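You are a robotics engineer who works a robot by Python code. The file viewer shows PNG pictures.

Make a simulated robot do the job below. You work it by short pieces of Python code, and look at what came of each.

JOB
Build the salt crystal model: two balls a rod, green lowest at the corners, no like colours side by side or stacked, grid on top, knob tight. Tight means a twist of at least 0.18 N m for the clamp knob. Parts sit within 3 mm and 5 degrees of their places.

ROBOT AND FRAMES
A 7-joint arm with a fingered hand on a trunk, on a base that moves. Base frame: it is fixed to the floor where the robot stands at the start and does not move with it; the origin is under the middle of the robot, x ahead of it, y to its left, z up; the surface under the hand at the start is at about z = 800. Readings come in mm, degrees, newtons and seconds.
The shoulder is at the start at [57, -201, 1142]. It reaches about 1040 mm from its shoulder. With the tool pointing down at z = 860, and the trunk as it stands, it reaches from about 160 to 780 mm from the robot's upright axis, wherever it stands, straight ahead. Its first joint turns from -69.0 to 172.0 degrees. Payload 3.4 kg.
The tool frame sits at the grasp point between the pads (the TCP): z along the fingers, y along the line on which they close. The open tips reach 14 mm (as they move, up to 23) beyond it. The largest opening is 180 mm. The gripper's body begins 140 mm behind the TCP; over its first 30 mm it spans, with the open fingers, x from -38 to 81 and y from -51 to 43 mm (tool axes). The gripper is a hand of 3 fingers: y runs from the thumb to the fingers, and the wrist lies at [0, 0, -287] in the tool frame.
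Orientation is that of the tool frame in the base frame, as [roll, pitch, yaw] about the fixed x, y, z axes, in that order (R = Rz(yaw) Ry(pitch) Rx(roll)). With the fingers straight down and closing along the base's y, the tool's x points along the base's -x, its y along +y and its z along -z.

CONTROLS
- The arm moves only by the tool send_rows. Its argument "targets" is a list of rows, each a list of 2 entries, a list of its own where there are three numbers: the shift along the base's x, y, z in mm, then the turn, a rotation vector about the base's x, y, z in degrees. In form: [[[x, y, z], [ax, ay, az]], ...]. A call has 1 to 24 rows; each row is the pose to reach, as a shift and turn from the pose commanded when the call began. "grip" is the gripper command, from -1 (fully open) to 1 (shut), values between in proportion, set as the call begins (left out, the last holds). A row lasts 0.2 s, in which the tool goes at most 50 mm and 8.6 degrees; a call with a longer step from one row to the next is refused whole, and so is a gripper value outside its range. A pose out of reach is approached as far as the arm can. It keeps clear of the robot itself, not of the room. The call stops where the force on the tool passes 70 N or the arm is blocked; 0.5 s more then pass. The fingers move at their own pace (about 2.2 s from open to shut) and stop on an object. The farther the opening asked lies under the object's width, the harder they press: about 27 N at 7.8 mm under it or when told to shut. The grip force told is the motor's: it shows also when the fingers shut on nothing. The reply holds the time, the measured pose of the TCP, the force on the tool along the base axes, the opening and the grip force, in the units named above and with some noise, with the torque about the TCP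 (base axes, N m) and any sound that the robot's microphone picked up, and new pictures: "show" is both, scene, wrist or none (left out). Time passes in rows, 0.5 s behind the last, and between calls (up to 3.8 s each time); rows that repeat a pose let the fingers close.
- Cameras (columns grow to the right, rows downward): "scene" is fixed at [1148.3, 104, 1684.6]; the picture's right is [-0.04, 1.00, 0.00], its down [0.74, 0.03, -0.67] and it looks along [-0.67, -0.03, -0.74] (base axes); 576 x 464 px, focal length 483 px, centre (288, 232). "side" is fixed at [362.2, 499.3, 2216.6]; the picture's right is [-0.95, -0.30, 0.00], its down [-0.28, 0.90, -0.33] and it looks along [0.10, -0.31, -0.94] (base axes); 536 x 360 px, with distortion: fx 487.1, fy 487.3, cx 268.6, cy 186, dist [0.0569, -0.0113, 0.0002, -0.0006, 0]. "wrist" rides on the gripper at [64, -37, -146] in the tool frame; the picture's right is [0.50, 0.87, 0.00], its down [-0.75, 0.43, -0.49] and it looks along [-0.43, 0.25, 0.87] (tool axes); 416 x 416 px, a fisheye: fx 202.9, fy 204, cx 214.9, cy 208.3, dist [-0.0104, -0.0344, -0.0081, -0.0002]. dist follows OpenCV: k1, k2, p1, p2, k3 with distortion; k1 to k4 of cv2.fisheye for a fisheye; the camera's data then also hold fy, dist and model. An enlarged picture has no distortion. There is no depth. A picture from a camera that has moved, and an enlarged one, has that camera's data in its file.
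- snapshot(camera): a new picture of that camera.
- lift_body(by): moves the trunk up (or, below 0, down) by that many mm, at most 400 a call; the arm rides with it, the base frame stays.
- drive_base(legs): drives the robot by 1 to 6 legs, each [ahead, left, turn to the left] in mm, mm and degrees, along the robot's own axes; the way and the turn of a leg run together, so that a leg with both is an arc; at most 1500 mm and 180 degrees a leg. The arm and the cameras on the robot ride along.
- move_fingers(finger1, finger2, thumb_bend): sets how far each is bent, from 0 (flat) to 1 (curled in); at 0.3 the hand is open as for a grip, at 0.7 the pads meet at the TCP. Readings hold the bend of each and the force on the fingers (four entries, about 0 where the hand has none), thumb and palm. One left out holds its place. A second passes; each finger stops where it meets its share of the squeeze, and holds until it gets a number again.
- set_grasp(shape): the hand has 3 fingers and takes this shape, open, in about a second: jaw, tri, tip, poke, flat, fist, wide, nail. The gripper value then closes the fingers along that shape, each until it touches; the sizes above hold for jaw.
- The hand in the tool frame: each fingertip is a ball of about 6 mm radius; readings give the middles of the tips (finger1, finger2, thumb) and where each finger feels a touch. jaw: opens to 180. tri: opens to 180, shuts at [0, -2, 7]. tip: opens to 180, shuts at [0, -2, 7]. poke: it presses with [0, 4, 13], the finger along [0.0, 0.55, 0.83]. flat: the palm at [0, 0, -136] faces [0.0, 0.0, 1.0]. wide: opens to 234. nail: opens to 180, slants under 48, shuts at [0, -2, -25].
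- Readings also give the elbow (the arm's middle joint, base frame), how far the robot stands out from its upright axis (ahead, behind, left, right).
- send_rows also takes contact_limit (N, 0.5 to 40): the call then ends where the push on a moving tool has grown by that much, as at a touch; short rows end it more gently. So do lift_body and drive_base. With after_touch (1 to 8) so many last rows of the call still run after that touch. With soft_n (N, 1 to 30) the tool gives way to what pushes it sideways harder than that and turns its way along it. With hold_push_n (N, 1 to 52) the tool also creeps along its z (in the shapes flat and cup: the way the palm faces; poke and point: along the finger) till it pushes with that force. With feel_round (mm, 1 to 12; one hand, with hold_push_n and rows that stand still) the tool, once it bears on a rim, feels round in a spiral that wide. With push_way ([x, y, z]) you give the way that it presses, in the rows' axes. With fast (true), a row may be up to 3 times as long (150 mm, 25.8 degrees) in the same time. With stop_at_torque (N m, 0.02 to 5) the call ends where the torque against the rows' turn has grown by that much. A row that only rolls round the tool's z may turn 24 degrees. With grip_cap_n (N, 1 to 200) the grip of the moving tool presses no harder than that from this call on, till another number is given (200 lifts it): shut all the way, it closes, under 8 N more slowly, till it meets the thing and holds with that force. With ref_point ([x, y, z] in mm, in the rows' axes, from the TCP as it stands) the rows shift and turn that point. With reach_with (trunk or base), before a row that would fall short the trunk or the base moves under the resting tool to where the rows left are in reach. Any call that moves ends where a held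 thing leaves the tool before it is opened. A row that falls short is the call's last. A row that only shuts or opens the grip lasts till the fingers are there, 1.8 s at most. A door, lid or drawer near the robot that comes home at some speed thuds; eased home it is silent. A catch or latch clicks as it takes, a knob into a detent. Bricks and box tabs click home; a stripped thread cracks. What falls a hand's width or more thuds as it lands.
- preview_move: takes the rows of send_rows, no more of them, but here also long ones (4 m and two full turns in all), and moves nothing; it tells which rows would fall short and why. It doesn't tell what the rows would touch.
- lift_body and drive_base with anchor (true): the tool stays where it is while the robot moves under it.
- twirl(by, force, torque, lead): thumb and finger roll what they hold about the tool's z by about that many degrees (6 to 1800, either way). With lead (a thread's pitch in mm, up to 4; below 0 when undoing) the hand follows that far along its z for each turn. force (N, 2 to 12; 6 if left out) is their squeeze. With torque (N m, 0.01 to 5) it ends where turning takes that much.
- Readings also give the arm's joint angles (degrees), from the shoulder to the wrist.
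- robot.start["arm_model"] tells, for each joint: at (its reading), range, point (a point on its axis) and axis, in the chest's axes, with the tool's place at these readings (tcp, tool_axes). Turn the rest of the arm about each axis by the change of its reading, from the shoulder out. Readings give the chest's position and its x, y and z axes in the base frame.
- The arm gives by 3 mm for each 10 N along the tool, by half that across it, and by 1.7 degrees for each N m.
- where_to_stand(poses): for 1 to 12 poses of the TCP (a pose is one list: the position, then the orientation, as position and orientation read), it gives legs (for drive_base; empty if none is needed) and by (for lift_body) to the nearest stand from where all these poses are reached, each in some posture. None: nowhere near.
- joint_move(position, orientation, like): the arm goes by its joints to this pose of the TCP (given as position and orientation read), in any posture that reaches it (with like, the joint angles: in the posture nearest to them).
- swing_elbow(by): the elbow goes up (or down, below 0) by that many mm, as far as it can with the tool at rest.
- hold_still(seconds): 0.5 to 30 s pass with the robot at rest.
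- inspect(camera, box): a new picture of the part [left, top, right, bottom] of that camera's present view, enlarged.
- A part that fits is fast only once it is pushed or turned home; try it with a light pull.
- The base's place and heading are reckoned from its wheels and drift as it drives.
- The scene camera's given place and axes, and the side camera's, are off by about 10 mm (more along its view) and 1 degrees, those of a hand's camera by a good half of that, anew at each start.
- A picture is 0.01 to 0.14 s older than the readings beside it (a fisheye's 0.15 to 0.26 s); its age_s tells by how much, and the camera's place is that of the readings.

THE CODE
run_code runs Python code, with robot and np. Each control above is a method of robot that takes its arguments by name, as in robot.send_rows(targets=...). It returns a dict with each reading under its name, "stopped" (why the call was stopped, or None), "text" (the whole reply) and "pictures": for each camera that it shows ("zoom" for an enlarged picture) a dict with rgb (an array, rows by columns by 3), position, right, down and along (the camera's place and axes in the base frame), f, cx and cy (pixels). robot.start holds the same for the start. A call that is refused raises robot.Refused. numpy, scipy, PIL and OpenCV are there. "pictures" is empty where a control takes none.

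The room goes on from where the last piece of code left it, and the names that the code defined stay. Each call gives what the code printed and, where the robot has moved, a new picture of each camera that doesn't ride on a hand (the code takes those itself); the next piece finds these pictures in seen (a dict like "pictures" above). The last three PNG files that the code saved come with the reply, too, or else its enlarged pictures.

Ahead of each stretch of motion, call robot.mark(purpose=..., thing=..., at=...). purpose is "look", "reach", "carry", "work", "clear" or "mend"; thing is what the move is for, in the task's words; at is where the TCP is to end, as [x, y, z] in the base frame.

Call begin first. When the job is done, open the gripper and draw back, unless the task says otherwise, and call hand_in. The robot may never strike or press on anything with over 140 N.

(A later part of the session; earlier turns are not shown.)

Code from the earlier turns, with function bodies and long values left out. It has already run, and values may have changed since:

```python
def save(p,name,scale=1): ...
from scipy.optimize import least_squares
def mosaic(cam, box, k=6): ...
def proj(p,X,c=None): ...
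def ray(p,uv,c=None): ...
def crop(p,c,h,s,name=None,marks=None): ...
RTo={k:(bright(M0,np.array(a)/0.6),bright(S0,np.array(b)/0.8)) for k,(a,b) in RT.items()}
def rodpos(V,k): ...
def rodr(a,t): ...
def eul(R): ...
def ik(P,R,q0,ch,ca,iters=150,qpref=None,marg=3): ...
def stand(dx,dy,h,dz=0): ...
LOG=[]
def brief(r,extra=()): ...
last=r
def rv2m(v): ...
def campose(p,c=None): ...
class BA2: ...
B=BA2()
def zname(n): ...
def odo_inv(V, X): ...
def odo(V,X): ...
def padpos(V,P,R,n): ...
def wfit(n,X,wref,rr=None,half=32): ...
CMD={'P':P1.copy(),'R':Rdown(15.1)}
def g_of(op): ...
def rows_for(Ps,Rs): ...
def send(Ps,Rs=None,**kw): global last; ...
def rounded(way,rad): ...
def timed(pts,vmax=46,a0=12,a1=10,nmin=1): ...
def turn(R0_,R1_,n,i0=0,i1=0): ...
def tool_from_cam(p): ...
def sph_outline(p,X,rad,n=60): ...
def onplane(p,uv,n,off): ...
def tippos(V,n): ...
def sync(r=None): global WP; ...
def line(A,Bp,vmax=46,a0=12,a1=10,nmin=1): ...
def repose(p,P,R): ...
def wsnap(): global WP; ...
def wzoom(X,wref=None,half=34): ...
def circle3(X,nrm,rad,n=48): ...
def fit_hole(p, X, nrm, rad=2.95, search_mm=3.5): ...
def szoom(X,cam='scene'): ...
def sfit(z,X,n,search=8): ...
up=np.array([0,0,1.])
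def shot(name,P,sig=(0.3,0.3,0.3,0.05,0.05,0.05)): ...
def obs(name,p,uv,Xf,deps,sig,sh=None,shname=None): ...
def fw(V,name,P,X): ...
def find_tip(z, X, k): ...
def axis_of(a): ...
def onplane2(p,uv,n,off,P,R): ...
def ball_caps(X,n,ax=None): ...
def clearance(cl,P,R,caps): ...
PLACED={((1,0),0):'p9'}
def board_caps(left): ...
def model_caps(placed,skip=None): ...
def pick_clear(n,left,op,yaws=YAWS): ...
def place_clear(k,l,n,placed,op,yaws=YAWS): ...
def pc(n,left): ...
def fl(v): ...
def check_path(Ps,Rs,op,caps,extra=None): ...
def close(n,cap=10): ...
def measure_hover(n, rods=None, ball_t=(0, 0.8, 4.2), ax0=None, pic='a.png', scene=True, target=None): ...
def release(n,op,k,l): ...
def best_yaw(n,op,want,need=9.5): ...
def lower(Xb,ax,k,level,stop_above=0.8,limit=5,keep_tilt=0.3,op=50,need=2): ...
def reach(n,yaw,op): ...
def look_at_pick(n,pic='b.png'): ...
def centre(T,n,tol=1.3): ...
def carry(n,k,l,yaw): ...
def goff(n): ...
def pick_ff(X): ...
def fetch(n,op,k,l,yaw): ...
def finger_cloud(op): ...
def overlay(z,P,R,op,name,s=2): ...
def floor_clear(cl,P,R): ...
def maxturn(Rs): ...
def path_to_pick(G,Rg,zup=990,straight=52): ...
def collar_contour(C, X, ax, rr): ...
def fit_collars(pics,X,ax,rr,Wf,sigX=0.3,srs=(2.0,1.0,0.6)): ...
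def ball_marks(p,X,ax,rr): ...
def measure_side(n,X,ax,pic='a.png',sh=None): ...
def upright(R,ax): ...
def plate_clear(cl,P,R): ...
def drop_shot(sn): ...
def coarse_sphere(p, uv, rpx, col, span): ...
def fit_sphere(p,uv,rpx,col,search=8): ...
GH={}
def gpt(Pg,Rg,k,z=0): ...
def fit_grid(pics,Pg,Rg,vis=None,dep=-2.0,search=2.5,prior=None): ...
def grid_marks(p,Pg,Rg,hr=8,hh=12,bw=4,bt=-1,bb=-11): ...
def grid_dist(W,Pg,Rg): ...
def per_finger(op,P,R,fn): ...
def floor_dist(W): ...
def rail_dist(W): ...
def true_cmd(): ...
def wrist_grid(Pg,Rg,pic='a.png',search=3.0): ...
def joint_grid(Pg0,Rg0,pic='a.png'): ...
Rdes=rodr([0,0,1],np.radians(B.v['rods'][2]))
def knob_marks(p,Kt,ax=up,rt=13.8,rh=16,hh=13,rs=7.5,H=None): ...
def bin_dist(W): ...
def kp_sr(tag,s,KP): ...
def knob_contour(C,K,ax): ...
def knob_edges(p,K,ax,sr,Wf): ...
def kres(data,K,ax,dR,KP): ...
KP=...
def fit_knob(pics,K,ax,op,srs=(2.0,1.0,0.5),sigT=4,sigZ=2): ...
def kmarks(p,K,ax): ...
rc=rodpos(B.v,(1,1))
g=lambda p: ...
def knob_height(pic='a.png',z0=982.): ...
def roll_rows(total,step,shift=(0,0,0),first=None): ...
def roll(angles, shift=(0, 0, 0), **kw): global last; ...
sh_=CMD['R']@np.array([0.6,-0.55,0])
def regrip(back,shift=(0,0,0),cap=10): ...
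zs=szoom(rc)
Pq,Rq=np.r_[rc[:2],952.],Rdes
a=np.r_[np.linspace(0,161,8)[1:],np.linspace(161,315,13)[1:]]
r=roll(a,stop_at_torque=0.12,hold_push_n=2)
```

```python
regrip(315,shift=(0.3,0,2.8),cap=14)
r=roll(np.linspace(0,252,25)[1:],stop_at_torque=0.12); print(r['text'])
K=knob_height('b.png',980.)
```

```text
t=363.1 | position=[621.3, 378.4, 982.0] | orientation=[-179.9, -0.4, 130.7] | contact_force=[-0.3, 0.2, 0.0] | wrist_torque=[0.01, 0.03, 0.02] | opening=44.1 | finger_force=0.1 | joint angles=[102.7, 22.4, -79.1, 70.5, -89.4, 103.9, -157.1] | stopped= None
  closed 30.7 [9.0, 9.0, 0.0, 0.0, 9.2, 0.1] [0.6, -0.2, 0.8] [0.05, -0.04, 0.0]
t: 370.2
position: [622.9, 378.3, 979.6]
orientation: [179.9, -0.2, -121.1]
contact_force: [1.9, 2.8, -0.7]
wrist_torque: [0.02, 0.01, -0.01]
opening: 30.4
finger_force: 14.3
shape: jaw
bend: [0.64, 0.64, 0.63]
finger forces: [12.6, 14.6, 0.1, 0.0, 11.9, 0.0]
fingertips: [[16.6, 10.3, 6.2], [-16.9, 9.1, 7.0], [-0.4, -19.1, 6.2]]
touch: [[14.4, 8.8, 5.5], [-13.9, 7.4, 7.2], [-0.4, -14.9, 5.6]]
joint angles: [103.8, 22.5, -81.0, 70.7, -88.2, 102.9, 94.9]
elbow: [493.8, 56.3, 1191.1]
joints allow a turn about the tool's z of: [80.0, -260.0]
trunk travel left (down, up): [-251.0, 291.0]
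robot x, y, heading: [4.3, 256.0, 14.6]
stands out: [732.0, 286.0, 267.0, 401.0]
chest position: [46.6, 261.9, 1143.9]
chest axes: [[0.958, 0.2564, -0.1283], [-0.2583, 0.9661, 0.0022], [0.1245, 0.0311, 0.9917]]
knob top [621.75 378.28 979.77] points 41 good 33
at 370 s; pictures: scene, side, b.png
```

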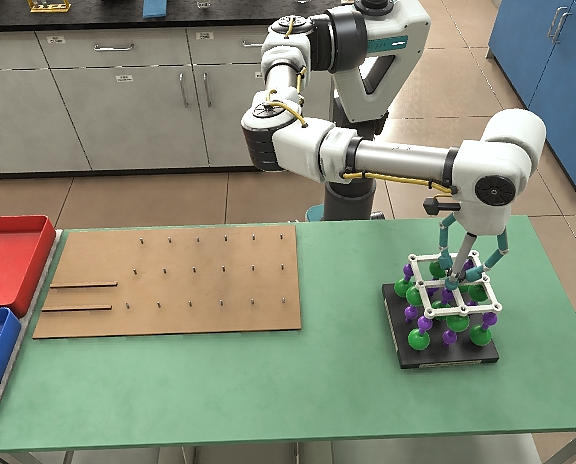

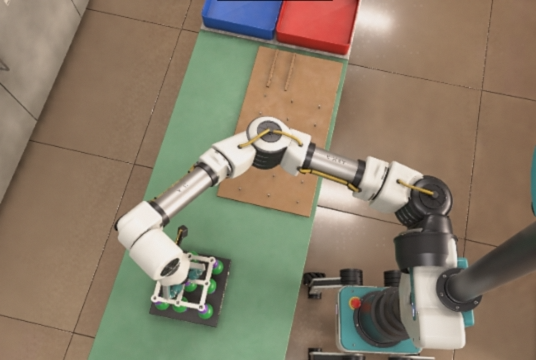

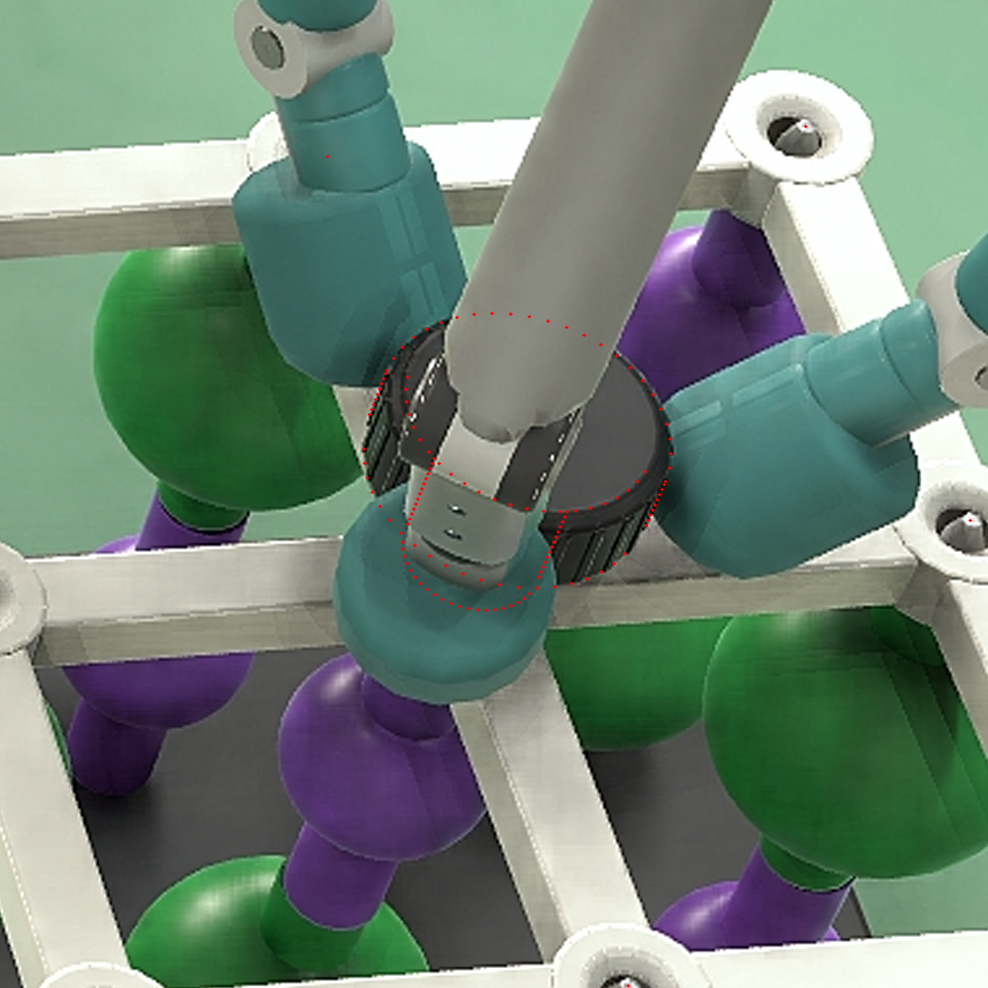

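```python
r=roll(np.linspace(0,68,9)[1:],stop_at_torque=0.12); print(r['text'])
K=knob_height('b.png',979.7)
```

```text
t: 372.7
position: [622.3, 376.8, 979.0]
orientation: [180.0, 0.1, 170.9]
contact_force: [2.4, 1.8, -0.2]
wrist_torque: [0.03, 0.01, -0.01]
opening: 29.0
finger_force: 14.0
shape: jaw
bend: [0.64, 0.65, 0.64]
finger forces: [13.1, 13.8, 0.0, 0.0, 11.9, 0.1]
fingertips: [[17.3, 9.5, 6.7], [-15.8, 9.6, 6.8], [0.7, -17.4, 5.9]]
touch: [[14.6, 8.4, 7.1], [-12.5, 7.6, 7.4], [0.5, -15.1, 6.0]]
joint angles: [104.0, 22.6, -81.3, 70.8, -88.0, 102.8, 163.0]
elbow: [495.8, 54.2, 1191.7]
joints allow a turn about the tool's z of: [10.0, -330.0]
trunk travel left (down, up): [-251.0, 291.0]
robot x, y, heading: [4.3, 256.0, 14.6]
stands out: [732.0, 286.0, 267.0, 402.0]
chest position: [47.1, 260.7, 1144.2]
chest axes: [[0.958, 0.2565, -0.1282], [-0.2583, 0.9661, 0.0028], [0.1246, 0.0305, 0.9917]]
knob top [621.76 378.3  979.77] points 67 good 59
at 373 s; pictures: scene, side, b.png
```

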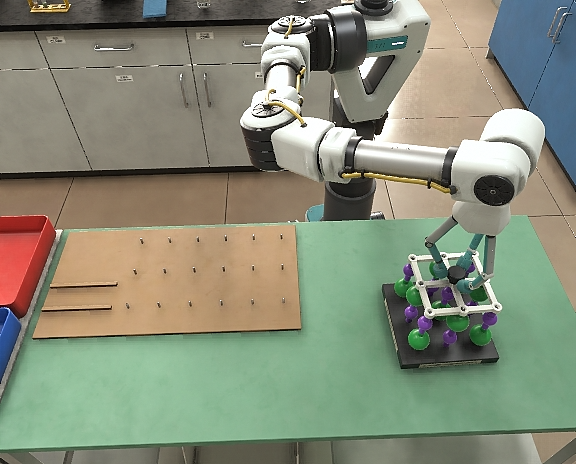

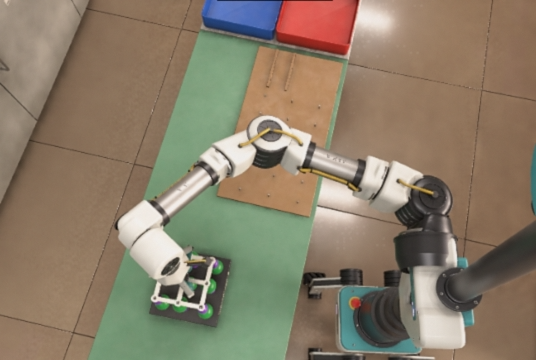

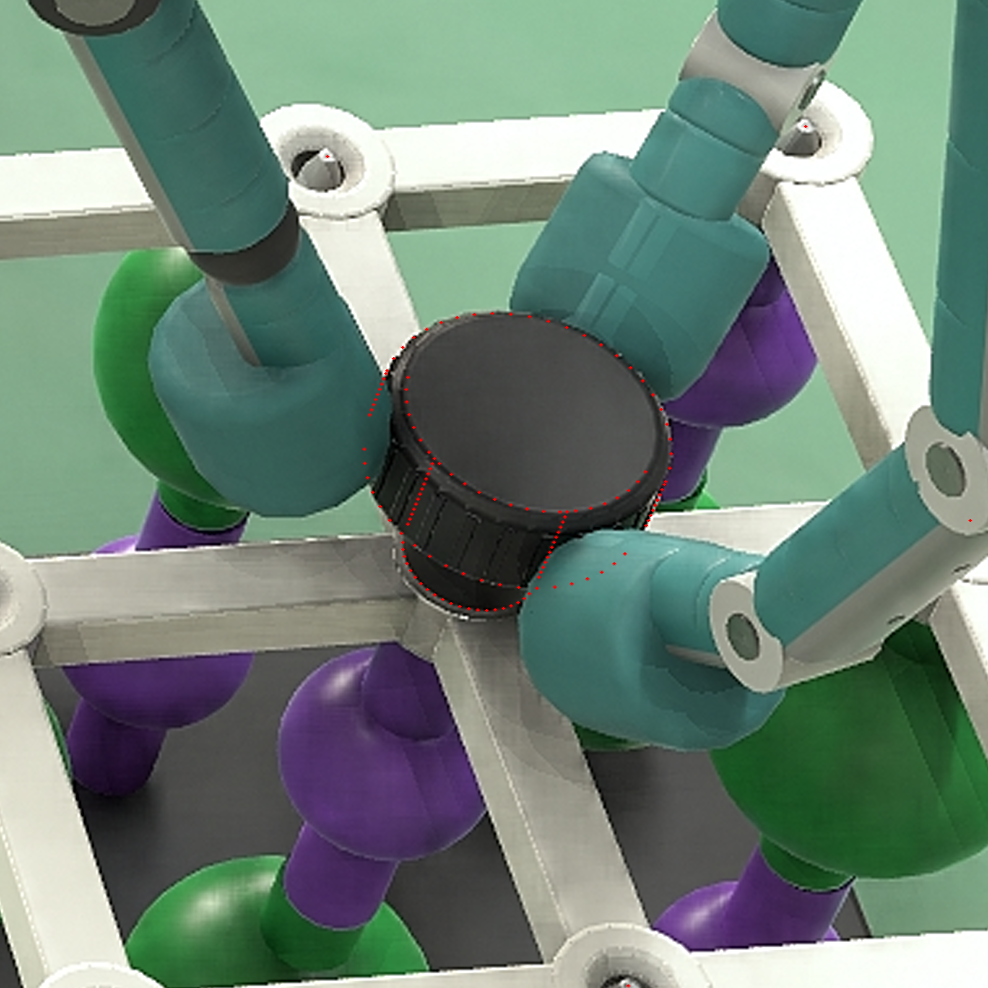

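```python
regrip(280,shift=(0.4,0.3,0),cap=14)
r=roll(np.linspace(0,216,25)[1:],stop_at_torque=0.12); print(r['text'])
K=knob_height('b.png',979.5)
```

```text
t=376.7 | position=[621.8, 376.9, 981.2] | orientation=[-179.8, -0.1, 90.9] | contact_force=[0.1, 0.3, 0.1] | wrist_torque=[-0.01, 0.0, 0.02] | opening=42.5 | finger_force=0.0 | joint angles=[102.7, 22.4, -79.0, 70.5, -89.4, 104.0, -117.2] | stopped= None
  closed 28.1 [11.9, 12.2, 0.1, 0.1, 13.8, 0.1] [-0.9, -0.2, 0.1] [0.03, 0.0, 0.01]
t: 383.3
position: [620.2, 378.1, 980.3]
orientation: [180.0, 0.2, -125.2]
contact_force: [-2.0, 2.8, -0.6]
wrist_torque: [0.02, -0.02, 0.02]
opening: 28.1
finger_force: 13.7
shape: jaw
bend: [0.64, 0.64, 0.64]
finger forces: [12.8, 13.8, 0.1, 0.0, 12.8, 0.0]
fingertips: [[16.6, 10.5, 6.2], [-17.0, 9.0, 7.1], [0.3, -19.0, 6.3]]
touch: [[14.6, 8.0, 5.8], [-13.8, 7.1, 6.6], [0.3, -16.2, 7.4]]
joint angles: [103.7, 22.7, -80.8, 71.0, -88.3, 102.8, 99.2]
elbow: [495.4, 53.7, 1188.9]
joints allow a turn about the tool's z of: [70.0, -270.0]
trunk travel left (down, up): [-251.0, 291.0]
robot x, y, heading: [4.3, 256.0, 14.6]
stands out: [731.0, 286.0, 267.0, 402.0]
chest position: [45.9, 261.4, 1143.2]
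chest axes: [[0.958, 0.2564, -0.1282], [-0.2583, 0.9661, 0.0022], [0.1244, 0.031, 0.9918]]
knob top [621.74 378.26 979.16] points 35 good 26
at 383 s; pictures: scene, side, b.png
```

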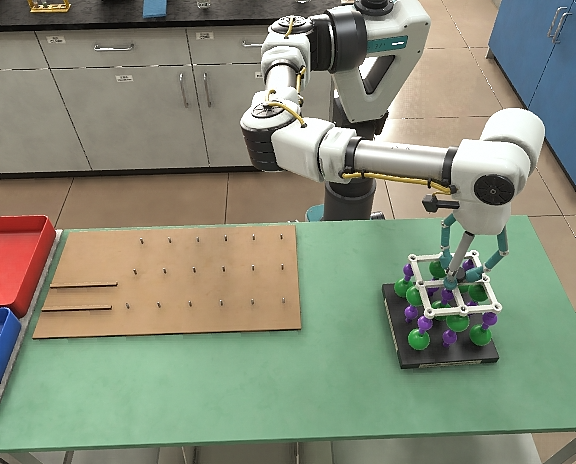

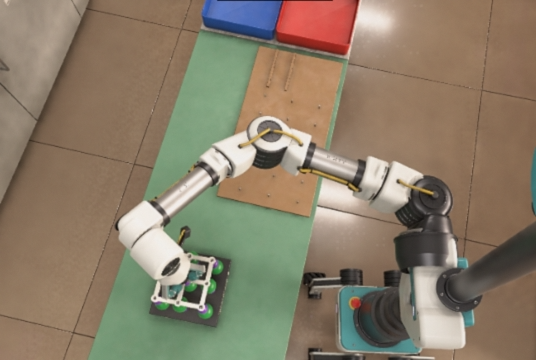

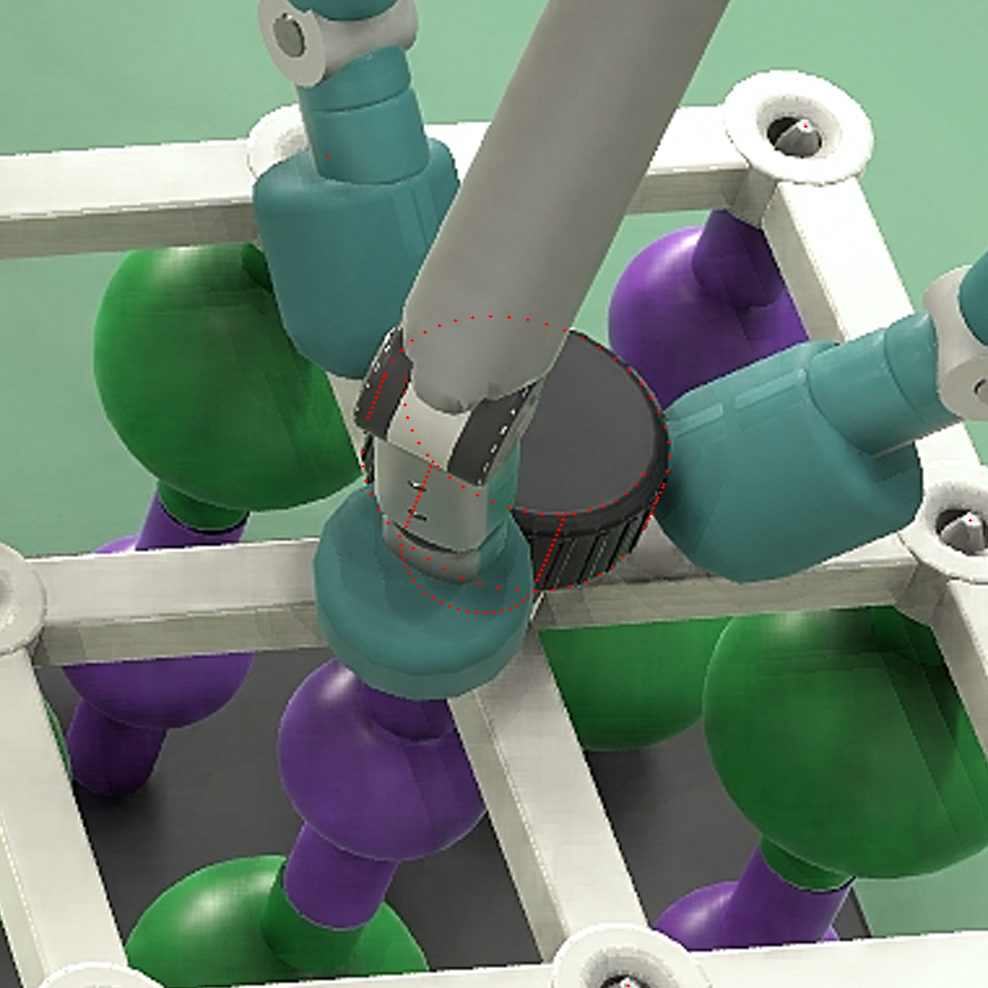

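```python
r=roll(np.linspace(0,64,9)[1:],stop_at_torque=0.12); print(r['text'])
K=knob_height('b.png',979.2)
zs=szoom(rc); crop(g(zs),proj(zs,np.r_[rc[:2],952]),50,9,'a.png',marks=np.vstack([proj(zs,circle3(np.r_[rc[:2],951.],up,8.5,40)),proj(zs,circle3(K-28*up,up,7.85,20))]))
```

```text
t: 385.4
position: [622.4, 377.5, 980.6]
orientation: [-179.9, -0.1, 171.2]
contact_force: [2.5, 1.1, -0.3]
wrist_torque: [-0.01, 0.02, 0.15]
opening: 27.2
finger_force: 13.9
shape: jaw
bend: [0.64, 0.65, 0.64]
finger forces: [13.7, 12.0, 0.0, 0.0, 12.7, 0.0]
fingertips: [[17.9, 9.0, 7.2], [-16.8, 9.7, 7.5], [0.3, -19.0, 6.3]]
touch: [[14.3, 7.9, 6.9], [-12.4, 8.4, 7.0], [0.2, -15.1, 7.1]]
joint angles: [103.9, 22.6, -81.1, 70.5, -88.0, 102.9, 162.5]
elbow: [493.6, 53.1, 1190.5]
joints allow a turn about the tool's z of: [10.0, -330.0]
trunk travel left (down, up): [-251.0, 291.0]
robot x, y, heading: [4.3, 256.0, 14.6]
stands out: [733.0, 286.0, 267.0, 401.0]
chest position: [46.4, 261.4, 1143.2]
chest axes: [[0.958, 0.2564, -0.1286], [-0.2583, 0.9661, 0.0024], [0.1248, 0.0309, 0.9917]]
knob top [621.76 378.3  979.25] points 46 good 38
at 385 s; pictures: scene, side, b.png, a.png
```

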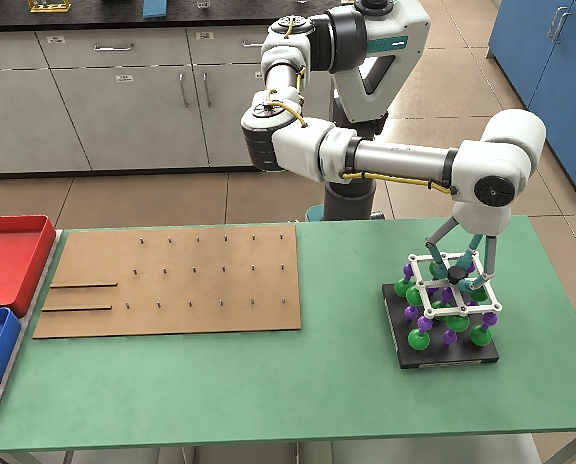

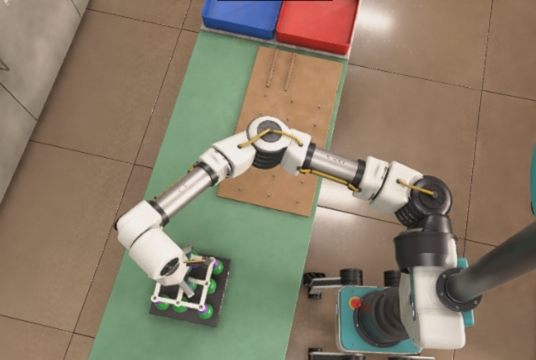

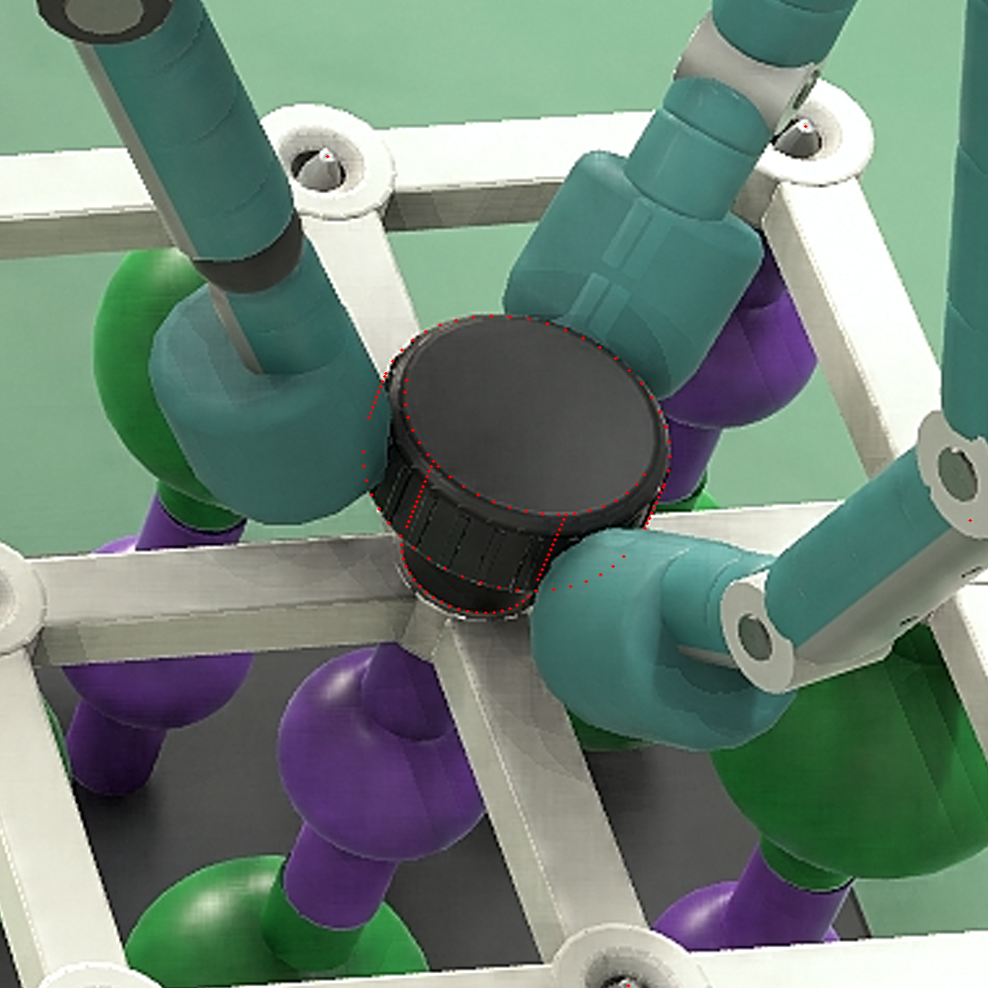

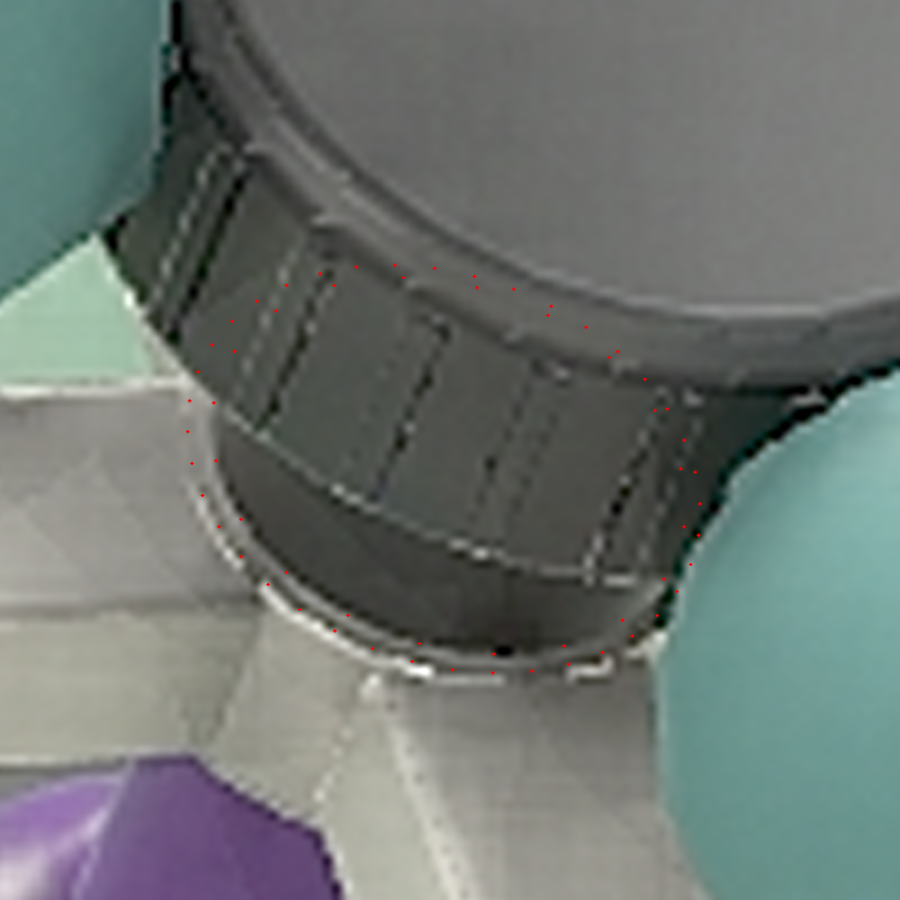

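```python
r=roll([2.5,5,7,7,7],stop_at_torque=0.14,grip_cap_n=17); print(r['text'])
zs=szoom(rc); crop(zs,proj(zs,rc),190,2.6,'a.png',marks=np.vstack([proj(zs,rodpos(B.v,k)) for k in RTo if k!=(1,1)]))
```

```text
t: 386.7
position: [621.9, 377.5, 980.5]
orientation: [-179.9, -0.3, 164.1]
contact_force: [1.6, -0.2, 1.1]
mean force: [1.82, 1.19, 0.27]
wrist_torque: [0.0, 0.02, 0.14]
opening: 27.6
finger_force: 16.8
shape: jaw
bend: [0.64, 0.65, 0.64]
finger forces: [15.6, 15.1, 0.0, 0.0, 15.2, 0.0]
fingertips: [[18.0, 9.7, 7.4], [-16.8, 9.7, 7.5], [1.4, -18.2, 7.4]]
touch: [[14.8, 8.0, 6.5], [-13.2, 8.3, 7.4], [-0.3, -15.6, 6.6]]
joint angles: [103.9, 22.5, -81.1, 70.5, -87.9, 102.9, 169.5]
elbow: [493.6, 53.1, 1190.5]
joints allow a turn about the tool's z of: [0.0, -340.0]
trunk travel left (down, up): [-251.0, 291.0]
robot x, y, heading: [4.3, 256.0, 14.6]
stands out: [733.0, 286.0, 267.0, 401.0]
chest position: [47.4, 261.2, 1144.5]
chest axes: [[0.9579, 0.2565, -0.1286], [-0.2583, 0.9661, 0.0028], [0.1249, 0.0305, 0.9917]]
at 387 s; pictures: scene, side, a.png
```

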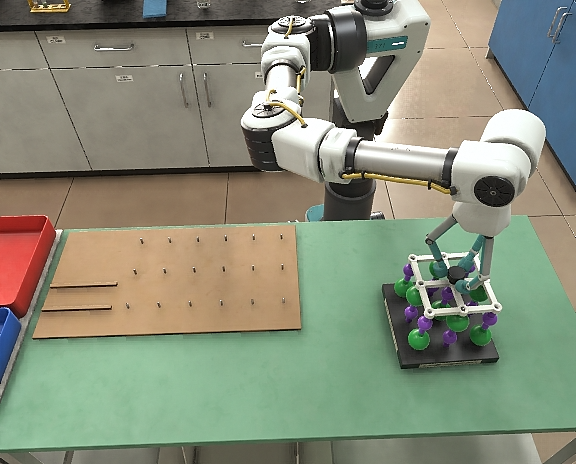

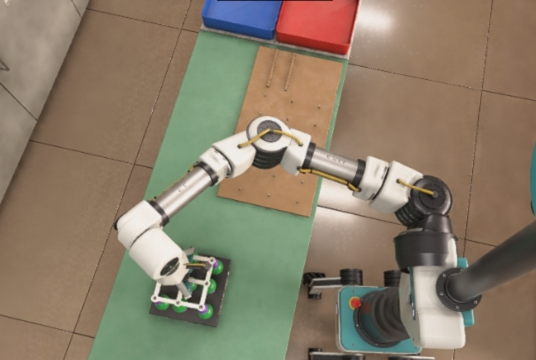

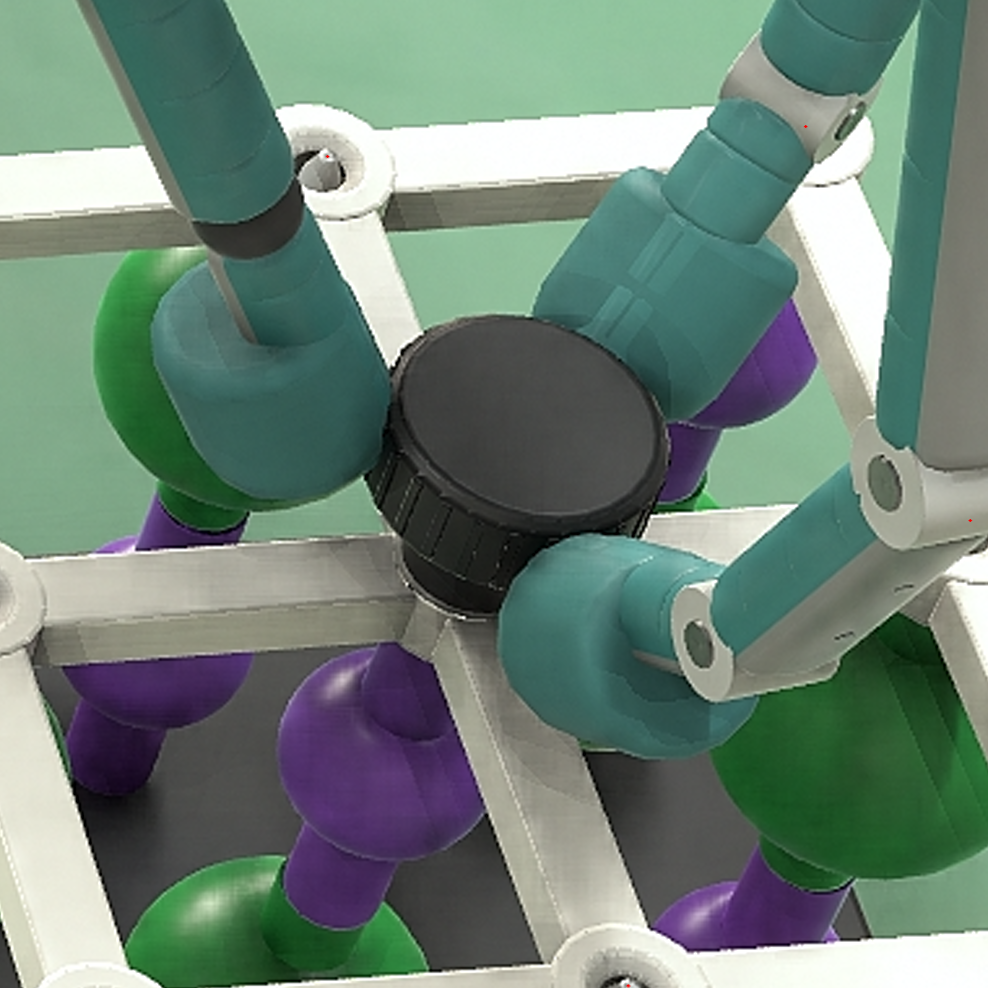

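```python
regrip(117,cap=18)
r=roll(np.linspace(0,112,25)[1:],stop_at_torque=0.27); print(r['text'])
zs=szoom(rc); crop(zs,proj(zs,rc),190,2.6,'a.png',marks=np.vstack([proj(zs,rodpos(B.v,k)) for k in RTo if k!=(1,1)]))
```

```text
t=389.4 | position=[622.1, 377.1, 980.5] | orientation=[-180.0, 0.3, -78.9] | contact_force=[0.3, 0.9, 0.8] | wrist_torque=[0.03, 0.01, 0.04] | opening=43.2 | finger_force=0.0 | joint angles=[103.3, 22.6, -79.9, 70.8, -88.8, 103.4, 52.7] | stopped= None
  closed 28.5 [16.2, 16.5, 0.0, 0.0, 17.1, 0.0] [0.4, -1.2, -0.2] [-0.03, 0.06, 0.02]
t: 394.7
position: [620.8, 378.2, 979.5]
orientation: [179.8, 0.1, -115.6]
contact_force: [-1.5, -2.0, 0.0]
wrist_torque: [0.0, 0.05, 0.24]
opening: 28.4
finger_force: 17.6
shape: jaw
bend: [0.65, 0.64, 0.63]
finger forces: [17.5, 17.8, 0.1, 0.0, 16.1, 0.1]
fingertips: [[16.0, 9.2, 7.1], [-18.1, 9.8, 7.5], [0.0, -19.5, 5.6]]
touch: [[12.0, 7.4, 7.4], [-14.7, 9.2, 7.4], [0.2, -16.1, 5.7]]
joint angles: [103.6, 22.6, -81.2, 70.6, -88.0, 102.6, 89.3]
elbow: [494.6, 50.2, 1192.0]
joints allow a turn about the tool's z of: [80.0, -260.0]
trunk travel left (down, up): [-252.0, 291.0]
robot x, y, heading: [4.3, 256.0, 14.6]
stands out: [731.0, 286.0, 267.0, 402.0]
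chest position: [45.9, 260.5, 1144.7]
chest axes: [[0.9583, 0.2566, -0.1255], [-0.2582, 0.9661, 0.0031], [0.122, 0.0294, 0.9921]]
stopped in row 9: the torque grew by the amount asked; the commanded pose is now the measured one
at 395 s; pictures: scene, side, a.png
```

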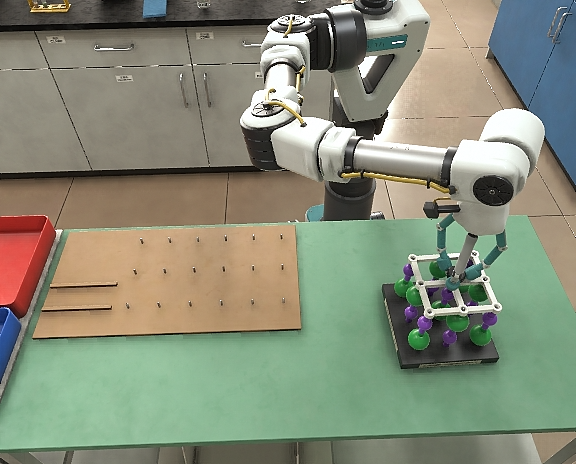

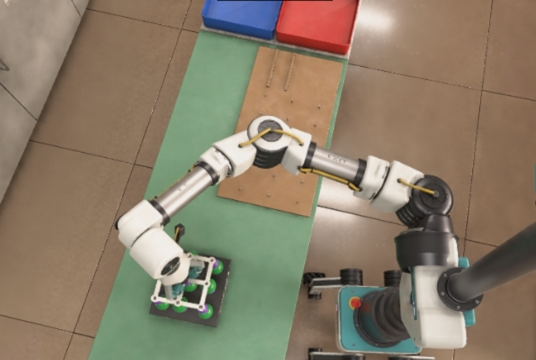

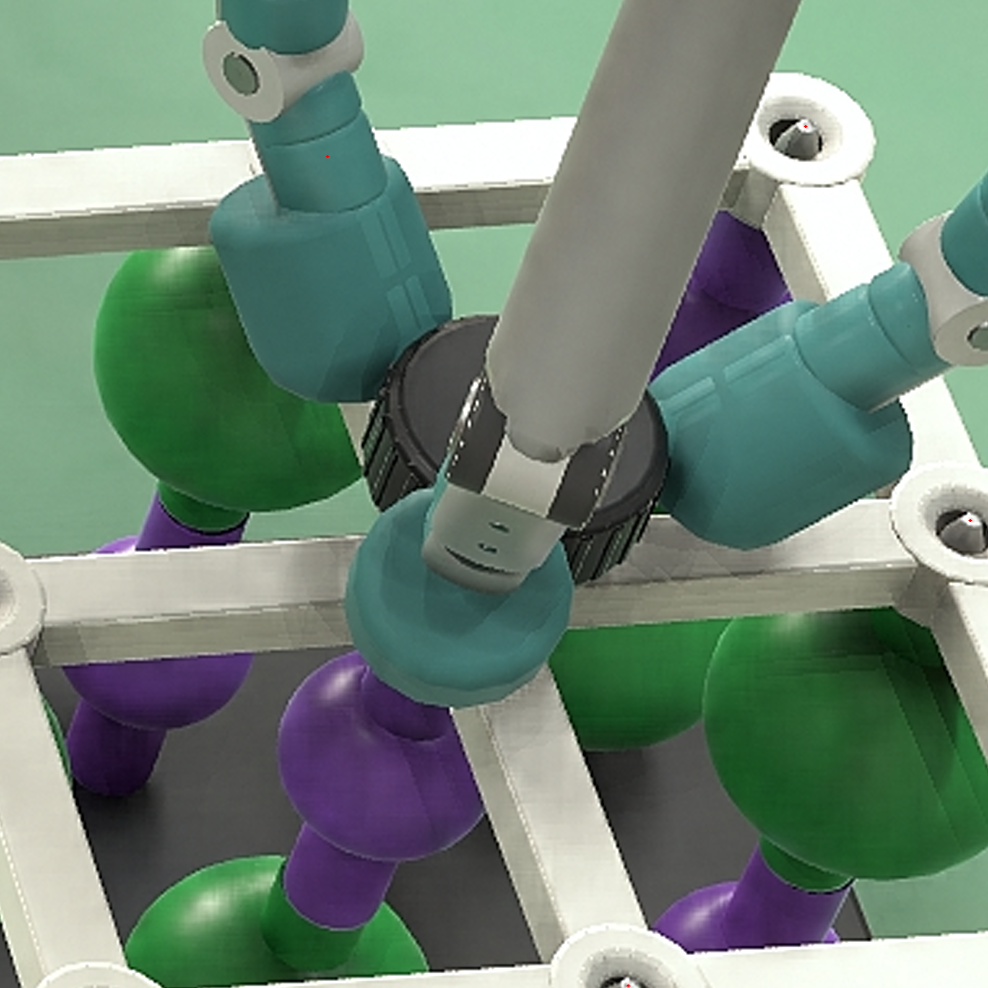

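```python
tq=[]
for i in range(3):
    r=robot.hold_still(seconds=0.5); tq.append(r['wrist_torque'][2]); last=r
print(tq,np.mean(tq),r['text'])
print('free readings',np.mean([l['wrist_torque'][2] for l in LOG if l['finger_force']<1]).round(3),np.std([l['wrist_torque'][2] for l in LOG if l['finger_force']<1]).round(3))
print([ (l['t'],ln) for l in LOG for ln in l['text'].split('\n') if any(w in ln for w in ('sound','thud','crack','click','heard'))])
```

```text
[0.25, 0.25, 0.24] 0.24666666666666667 t: 396.2
position: [620.9, 378.1, 979.5]
orientation: [179.8, 0.2, -115.7]
contact_force: [-2.0, -1.8, -0.2]
mean force: [-1.58, -1.71, 0.28]
wrist_torque: [0.04, 0.03, 0.24]
opening: 28.3
finger_force: 18.1
shape: jaw
bend: [0.65, 0.64, 0.63]
finger forces: [18.2, 17.8, 0.1, 0.1, 15.6, 0.1]
fingertips: [[16.0, 9.2, 7.1], [-18.1, 9.8, 7.5], [0.3, -18.8, 6.2]]
touch: [[13.3, 8.1, 6.7], [-14.5, 9.3, 7.3], [0.1, -15.0, 6.0]]
joint angles: [103.6, 22.6, -81.2, 70.6, -88.0, 102.6, 89.3]
elbow: [494.6, 50.2, 1192.0]
trunk travel left (down, up): [-252.0, 291.0]
robot x, y, heading: [4.3, 256.0, 14.6]
stands out: [731.0, 287.0, 267.0, 402.0]
chest position: [45.8, 260.2, 1144.7]
chest axes: [[0.9583, 0.2567, -0.1254], [-0.2583, 0.9661, 0.0034], [0.122, 0.0291, 0.9921]]
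free readings 0.0 0.024
[]
at 396 s; pictures: scene, side
```

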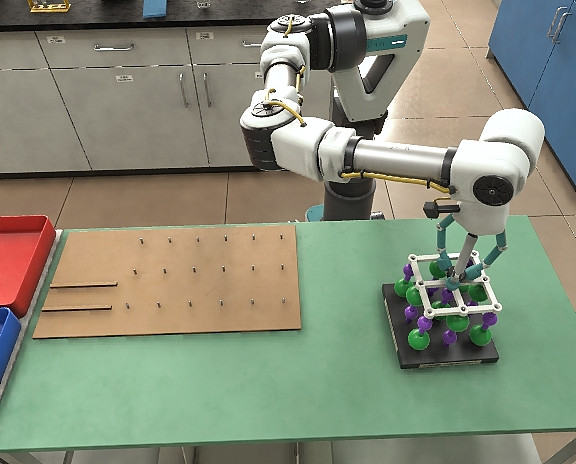

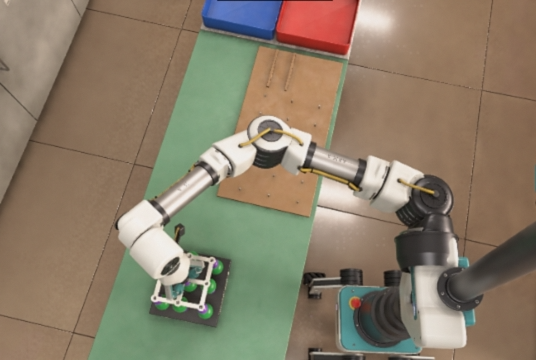

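```python
P=CMD['P'].copy(); P[2]=980.; CMD['P']=P.copy(); E=np.array([520,225,1045.])
Ps=[P]+timed(rounded([P,P+[0,0,60],E],[(30,60)]),45,8,10)
robot.mark(purpose='clear',thing='clamp knob',at=fl(E))
r=send(Ps,grip=-1); print(r['text'])
MF,_=mosaic('scene',[375,240,515,378]); save(MF,'a.png',1.2)
SF=szoom(np.r_[rc[:2],900],'side'); save(SF,'b.png',2)
wsnap(); save(WP,'c.png',2)
# places of the balls, against the model's lattice
for (k,l),n in sorted(PLACED.items(),key=lambda x:(x[0][1],x[0][0])):
    X=np.r_[rodpos(B.v,k)[:2],849.2+60*l]
    try:
        f=sfit(MF,X,n,4); C,d=ray(MF,f[0]); off=np.linalg.norm(np.cross(X-C,d[0])); print(l,k,n[0],'off line of sight mm',round(off,1),'edge points',f[2])
    except Exception as e: print(l,k,n[0],'hidden')
```

```text
t: 401.0
position: [519.2, 224.2, 1043.9]
orientation: [179.8, 0.0, -116.2]
contact_force: [-0.4, -0.8, 0.9]
wrist_torque: [0.01, 0.02, -0.05]
opening: 179.9
finger_force: 0.0
shape: jaw
bend: [0.3, 0.3, 0.28]
finger forces: [0.0, 0.0, 0.1, 0.0, 0.1, 0.1]
fingertips: [[83.8, 48.8, 7.4], [-83.7, 47.8, 7.2], [0.4, -96.9, 6.1]]
joint angles: [116.6, 47.1, -87.6, 101.1, -73.5, 103.6, 97.3]
elbow: [436.5, -107.6, 1242.3]
joints allow a turn about the tool's z of: [80.0, -270.0]
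trunk travel left (down, up): [-252.0, 291.0]
robot x, y, heading: [4.2, 256.0, 14.6]
stands out: [598.0, 287.0, 267.0, 540.0]
chest position: [45.4, 258.5, 1145.6]
chest axes: [[0.9585, 0.2568, -0.1238], [-0.2582, 0.9661, 0.0043], [0.1207, 0.0278, 0.9923]]
0 (0, 0) g off line of sight mm 1.2 edge points 54
0 (0, 1) p off line of sight mm 1.1 edge points 33
0 (0, 2) g off line of sight mm 1.7 edge points 13
0 (1, 0) p off line of sight mm 1.0 edge points 85
0 (1, 1) g off line of sight mm 1.3 edge points 48
0 (1, 2) p off line of sight mm 1.8 edge points 36
0 (2, 0) g off line of sight mm 1.5 edge points 108
0 (2, 1) p off line of sight mm 1.5 edge points 85
0 (2, 2) g off line of sight mm 1.6 edge points 73
1 (0, 0) p off line of sight mm 1.8 edge points 53
1 (0, 1) g off line of sight mm 1.6 edge points 47
1 (0, 2) p off line of sight mm 1.4 edge points 55
1 (1, 0) g off line of sight mm 0.9 edge points 31
1 (1, 1) p off line of sight mm 0.7 edge points 54
1 (1, 2) g off line of sight mm 1.7 edge points 36
1 (2, 0) p off line of sight mm 1.2 edge points 83
1 (2, 1) g off line of sight mm 1.6 edge points 59
1 (2, 2) p off line of sight mm 1.3 edge points 68
at 401 s; pictures: scene, side, a.png, b.png, c.png
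```

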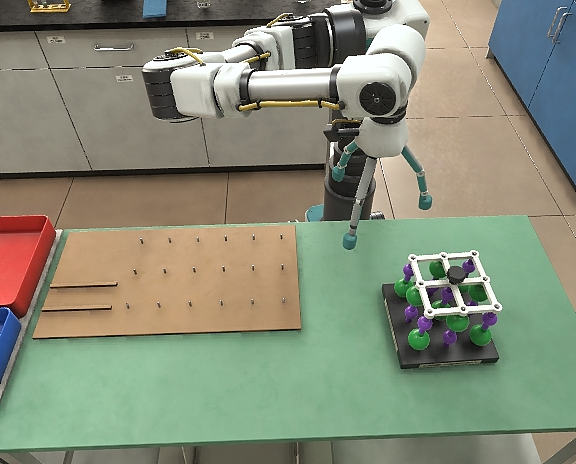

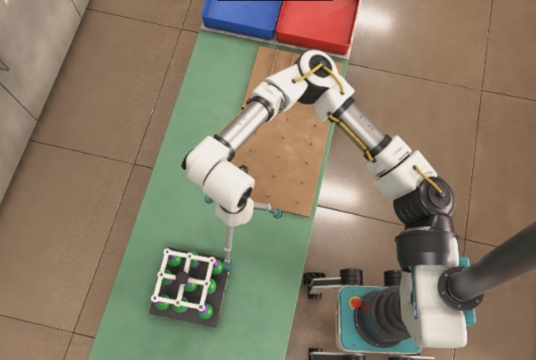

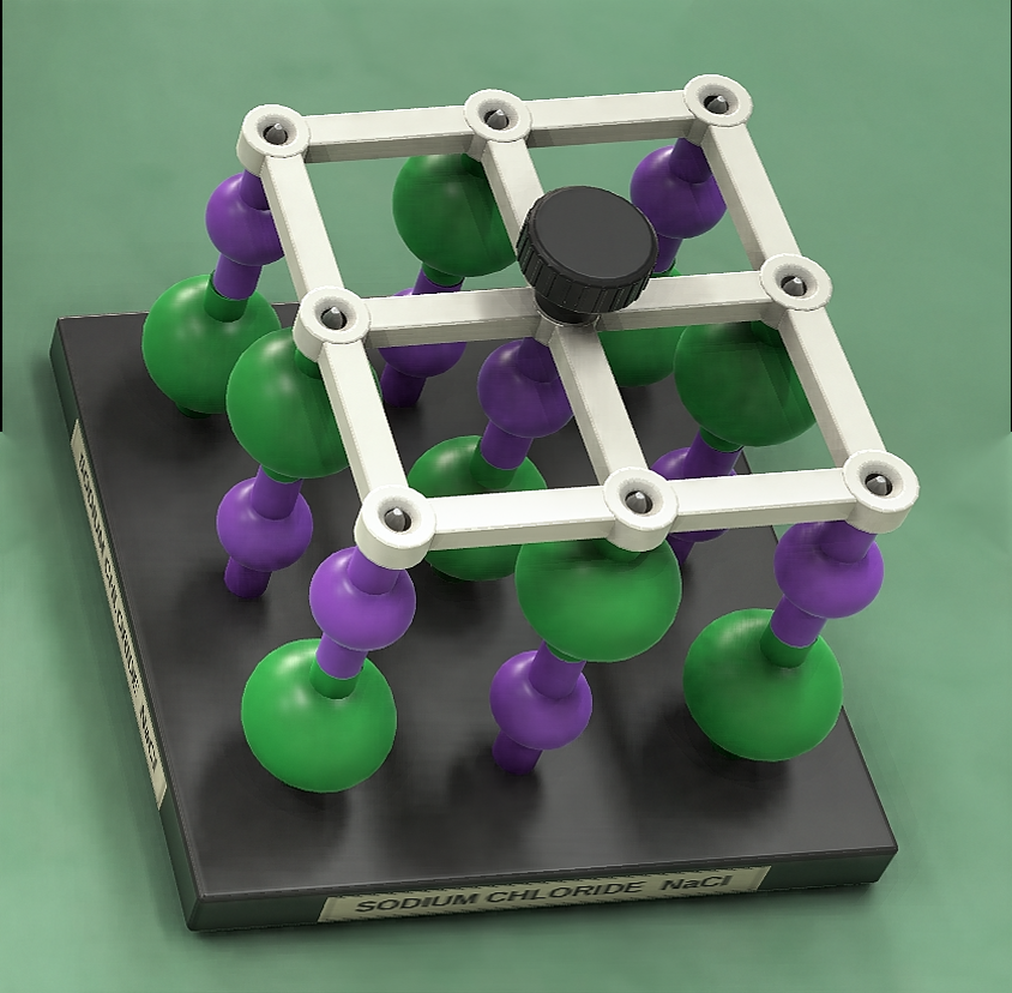

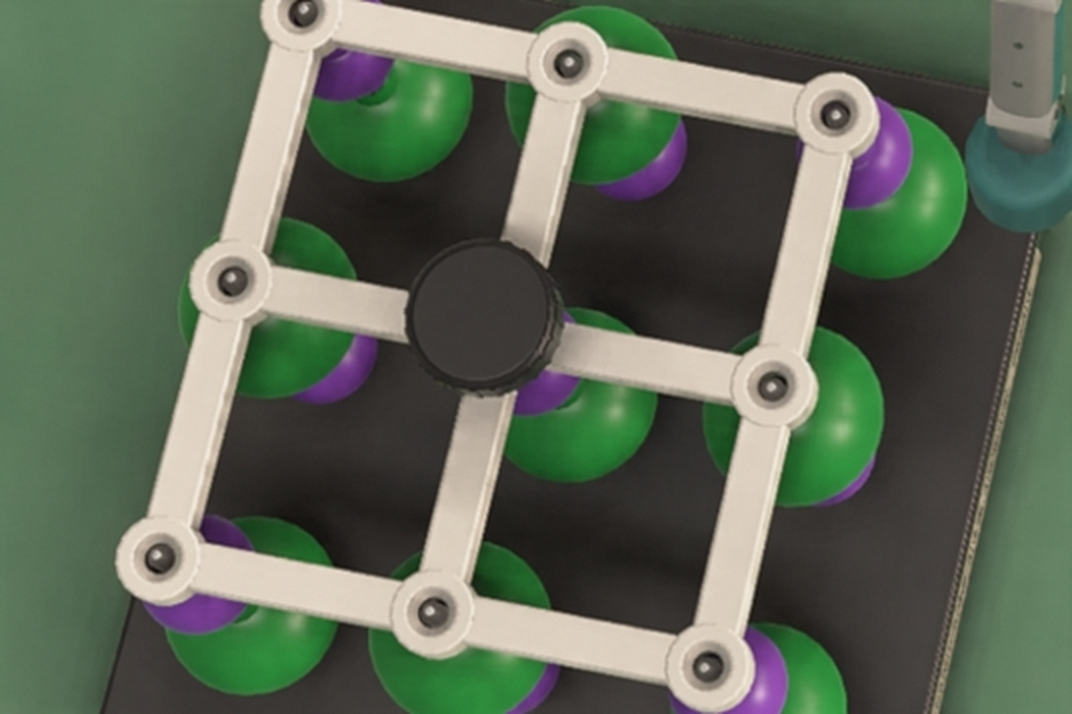

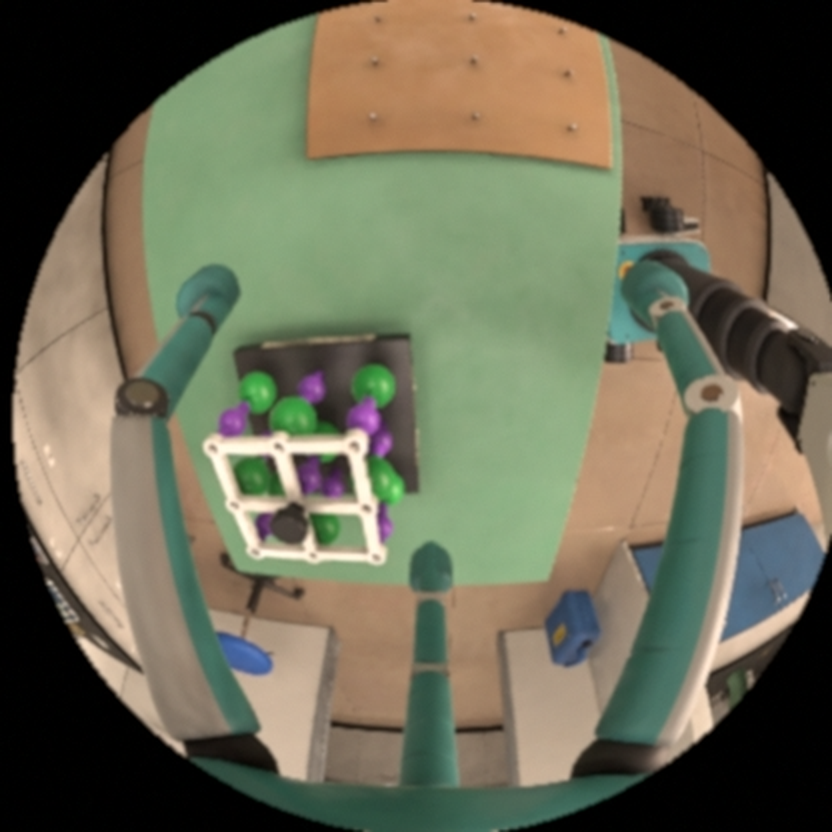

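```python
from PIL import Image
r = robot.snapshot(camera="scene")
print(r["text"][:900])
Image.fromarray(r["pictures"]["scene"]["rgb"]).resize((1152,928), Image.LANCZOS).save("/tmp/final_scene.png")
r2 = robot.snapshot(camera="side")
Image.fromarray(r2["pictures"]["side"]["rgb"]).resize((1072,720), Image.LANCZOS).save("/tmp/final_side.png")
r3 = robot.snapshot(camera="wrist")
Image.fromarray(r3["pictures"]["wrist"]["rgb"]).resize((832,832), Image.LANCZOS).save("/tmp/final_wrist.png")
```

```text
taken
at 401 s; pictures: final_scene.png, final_side.png, final_wrist.png
```

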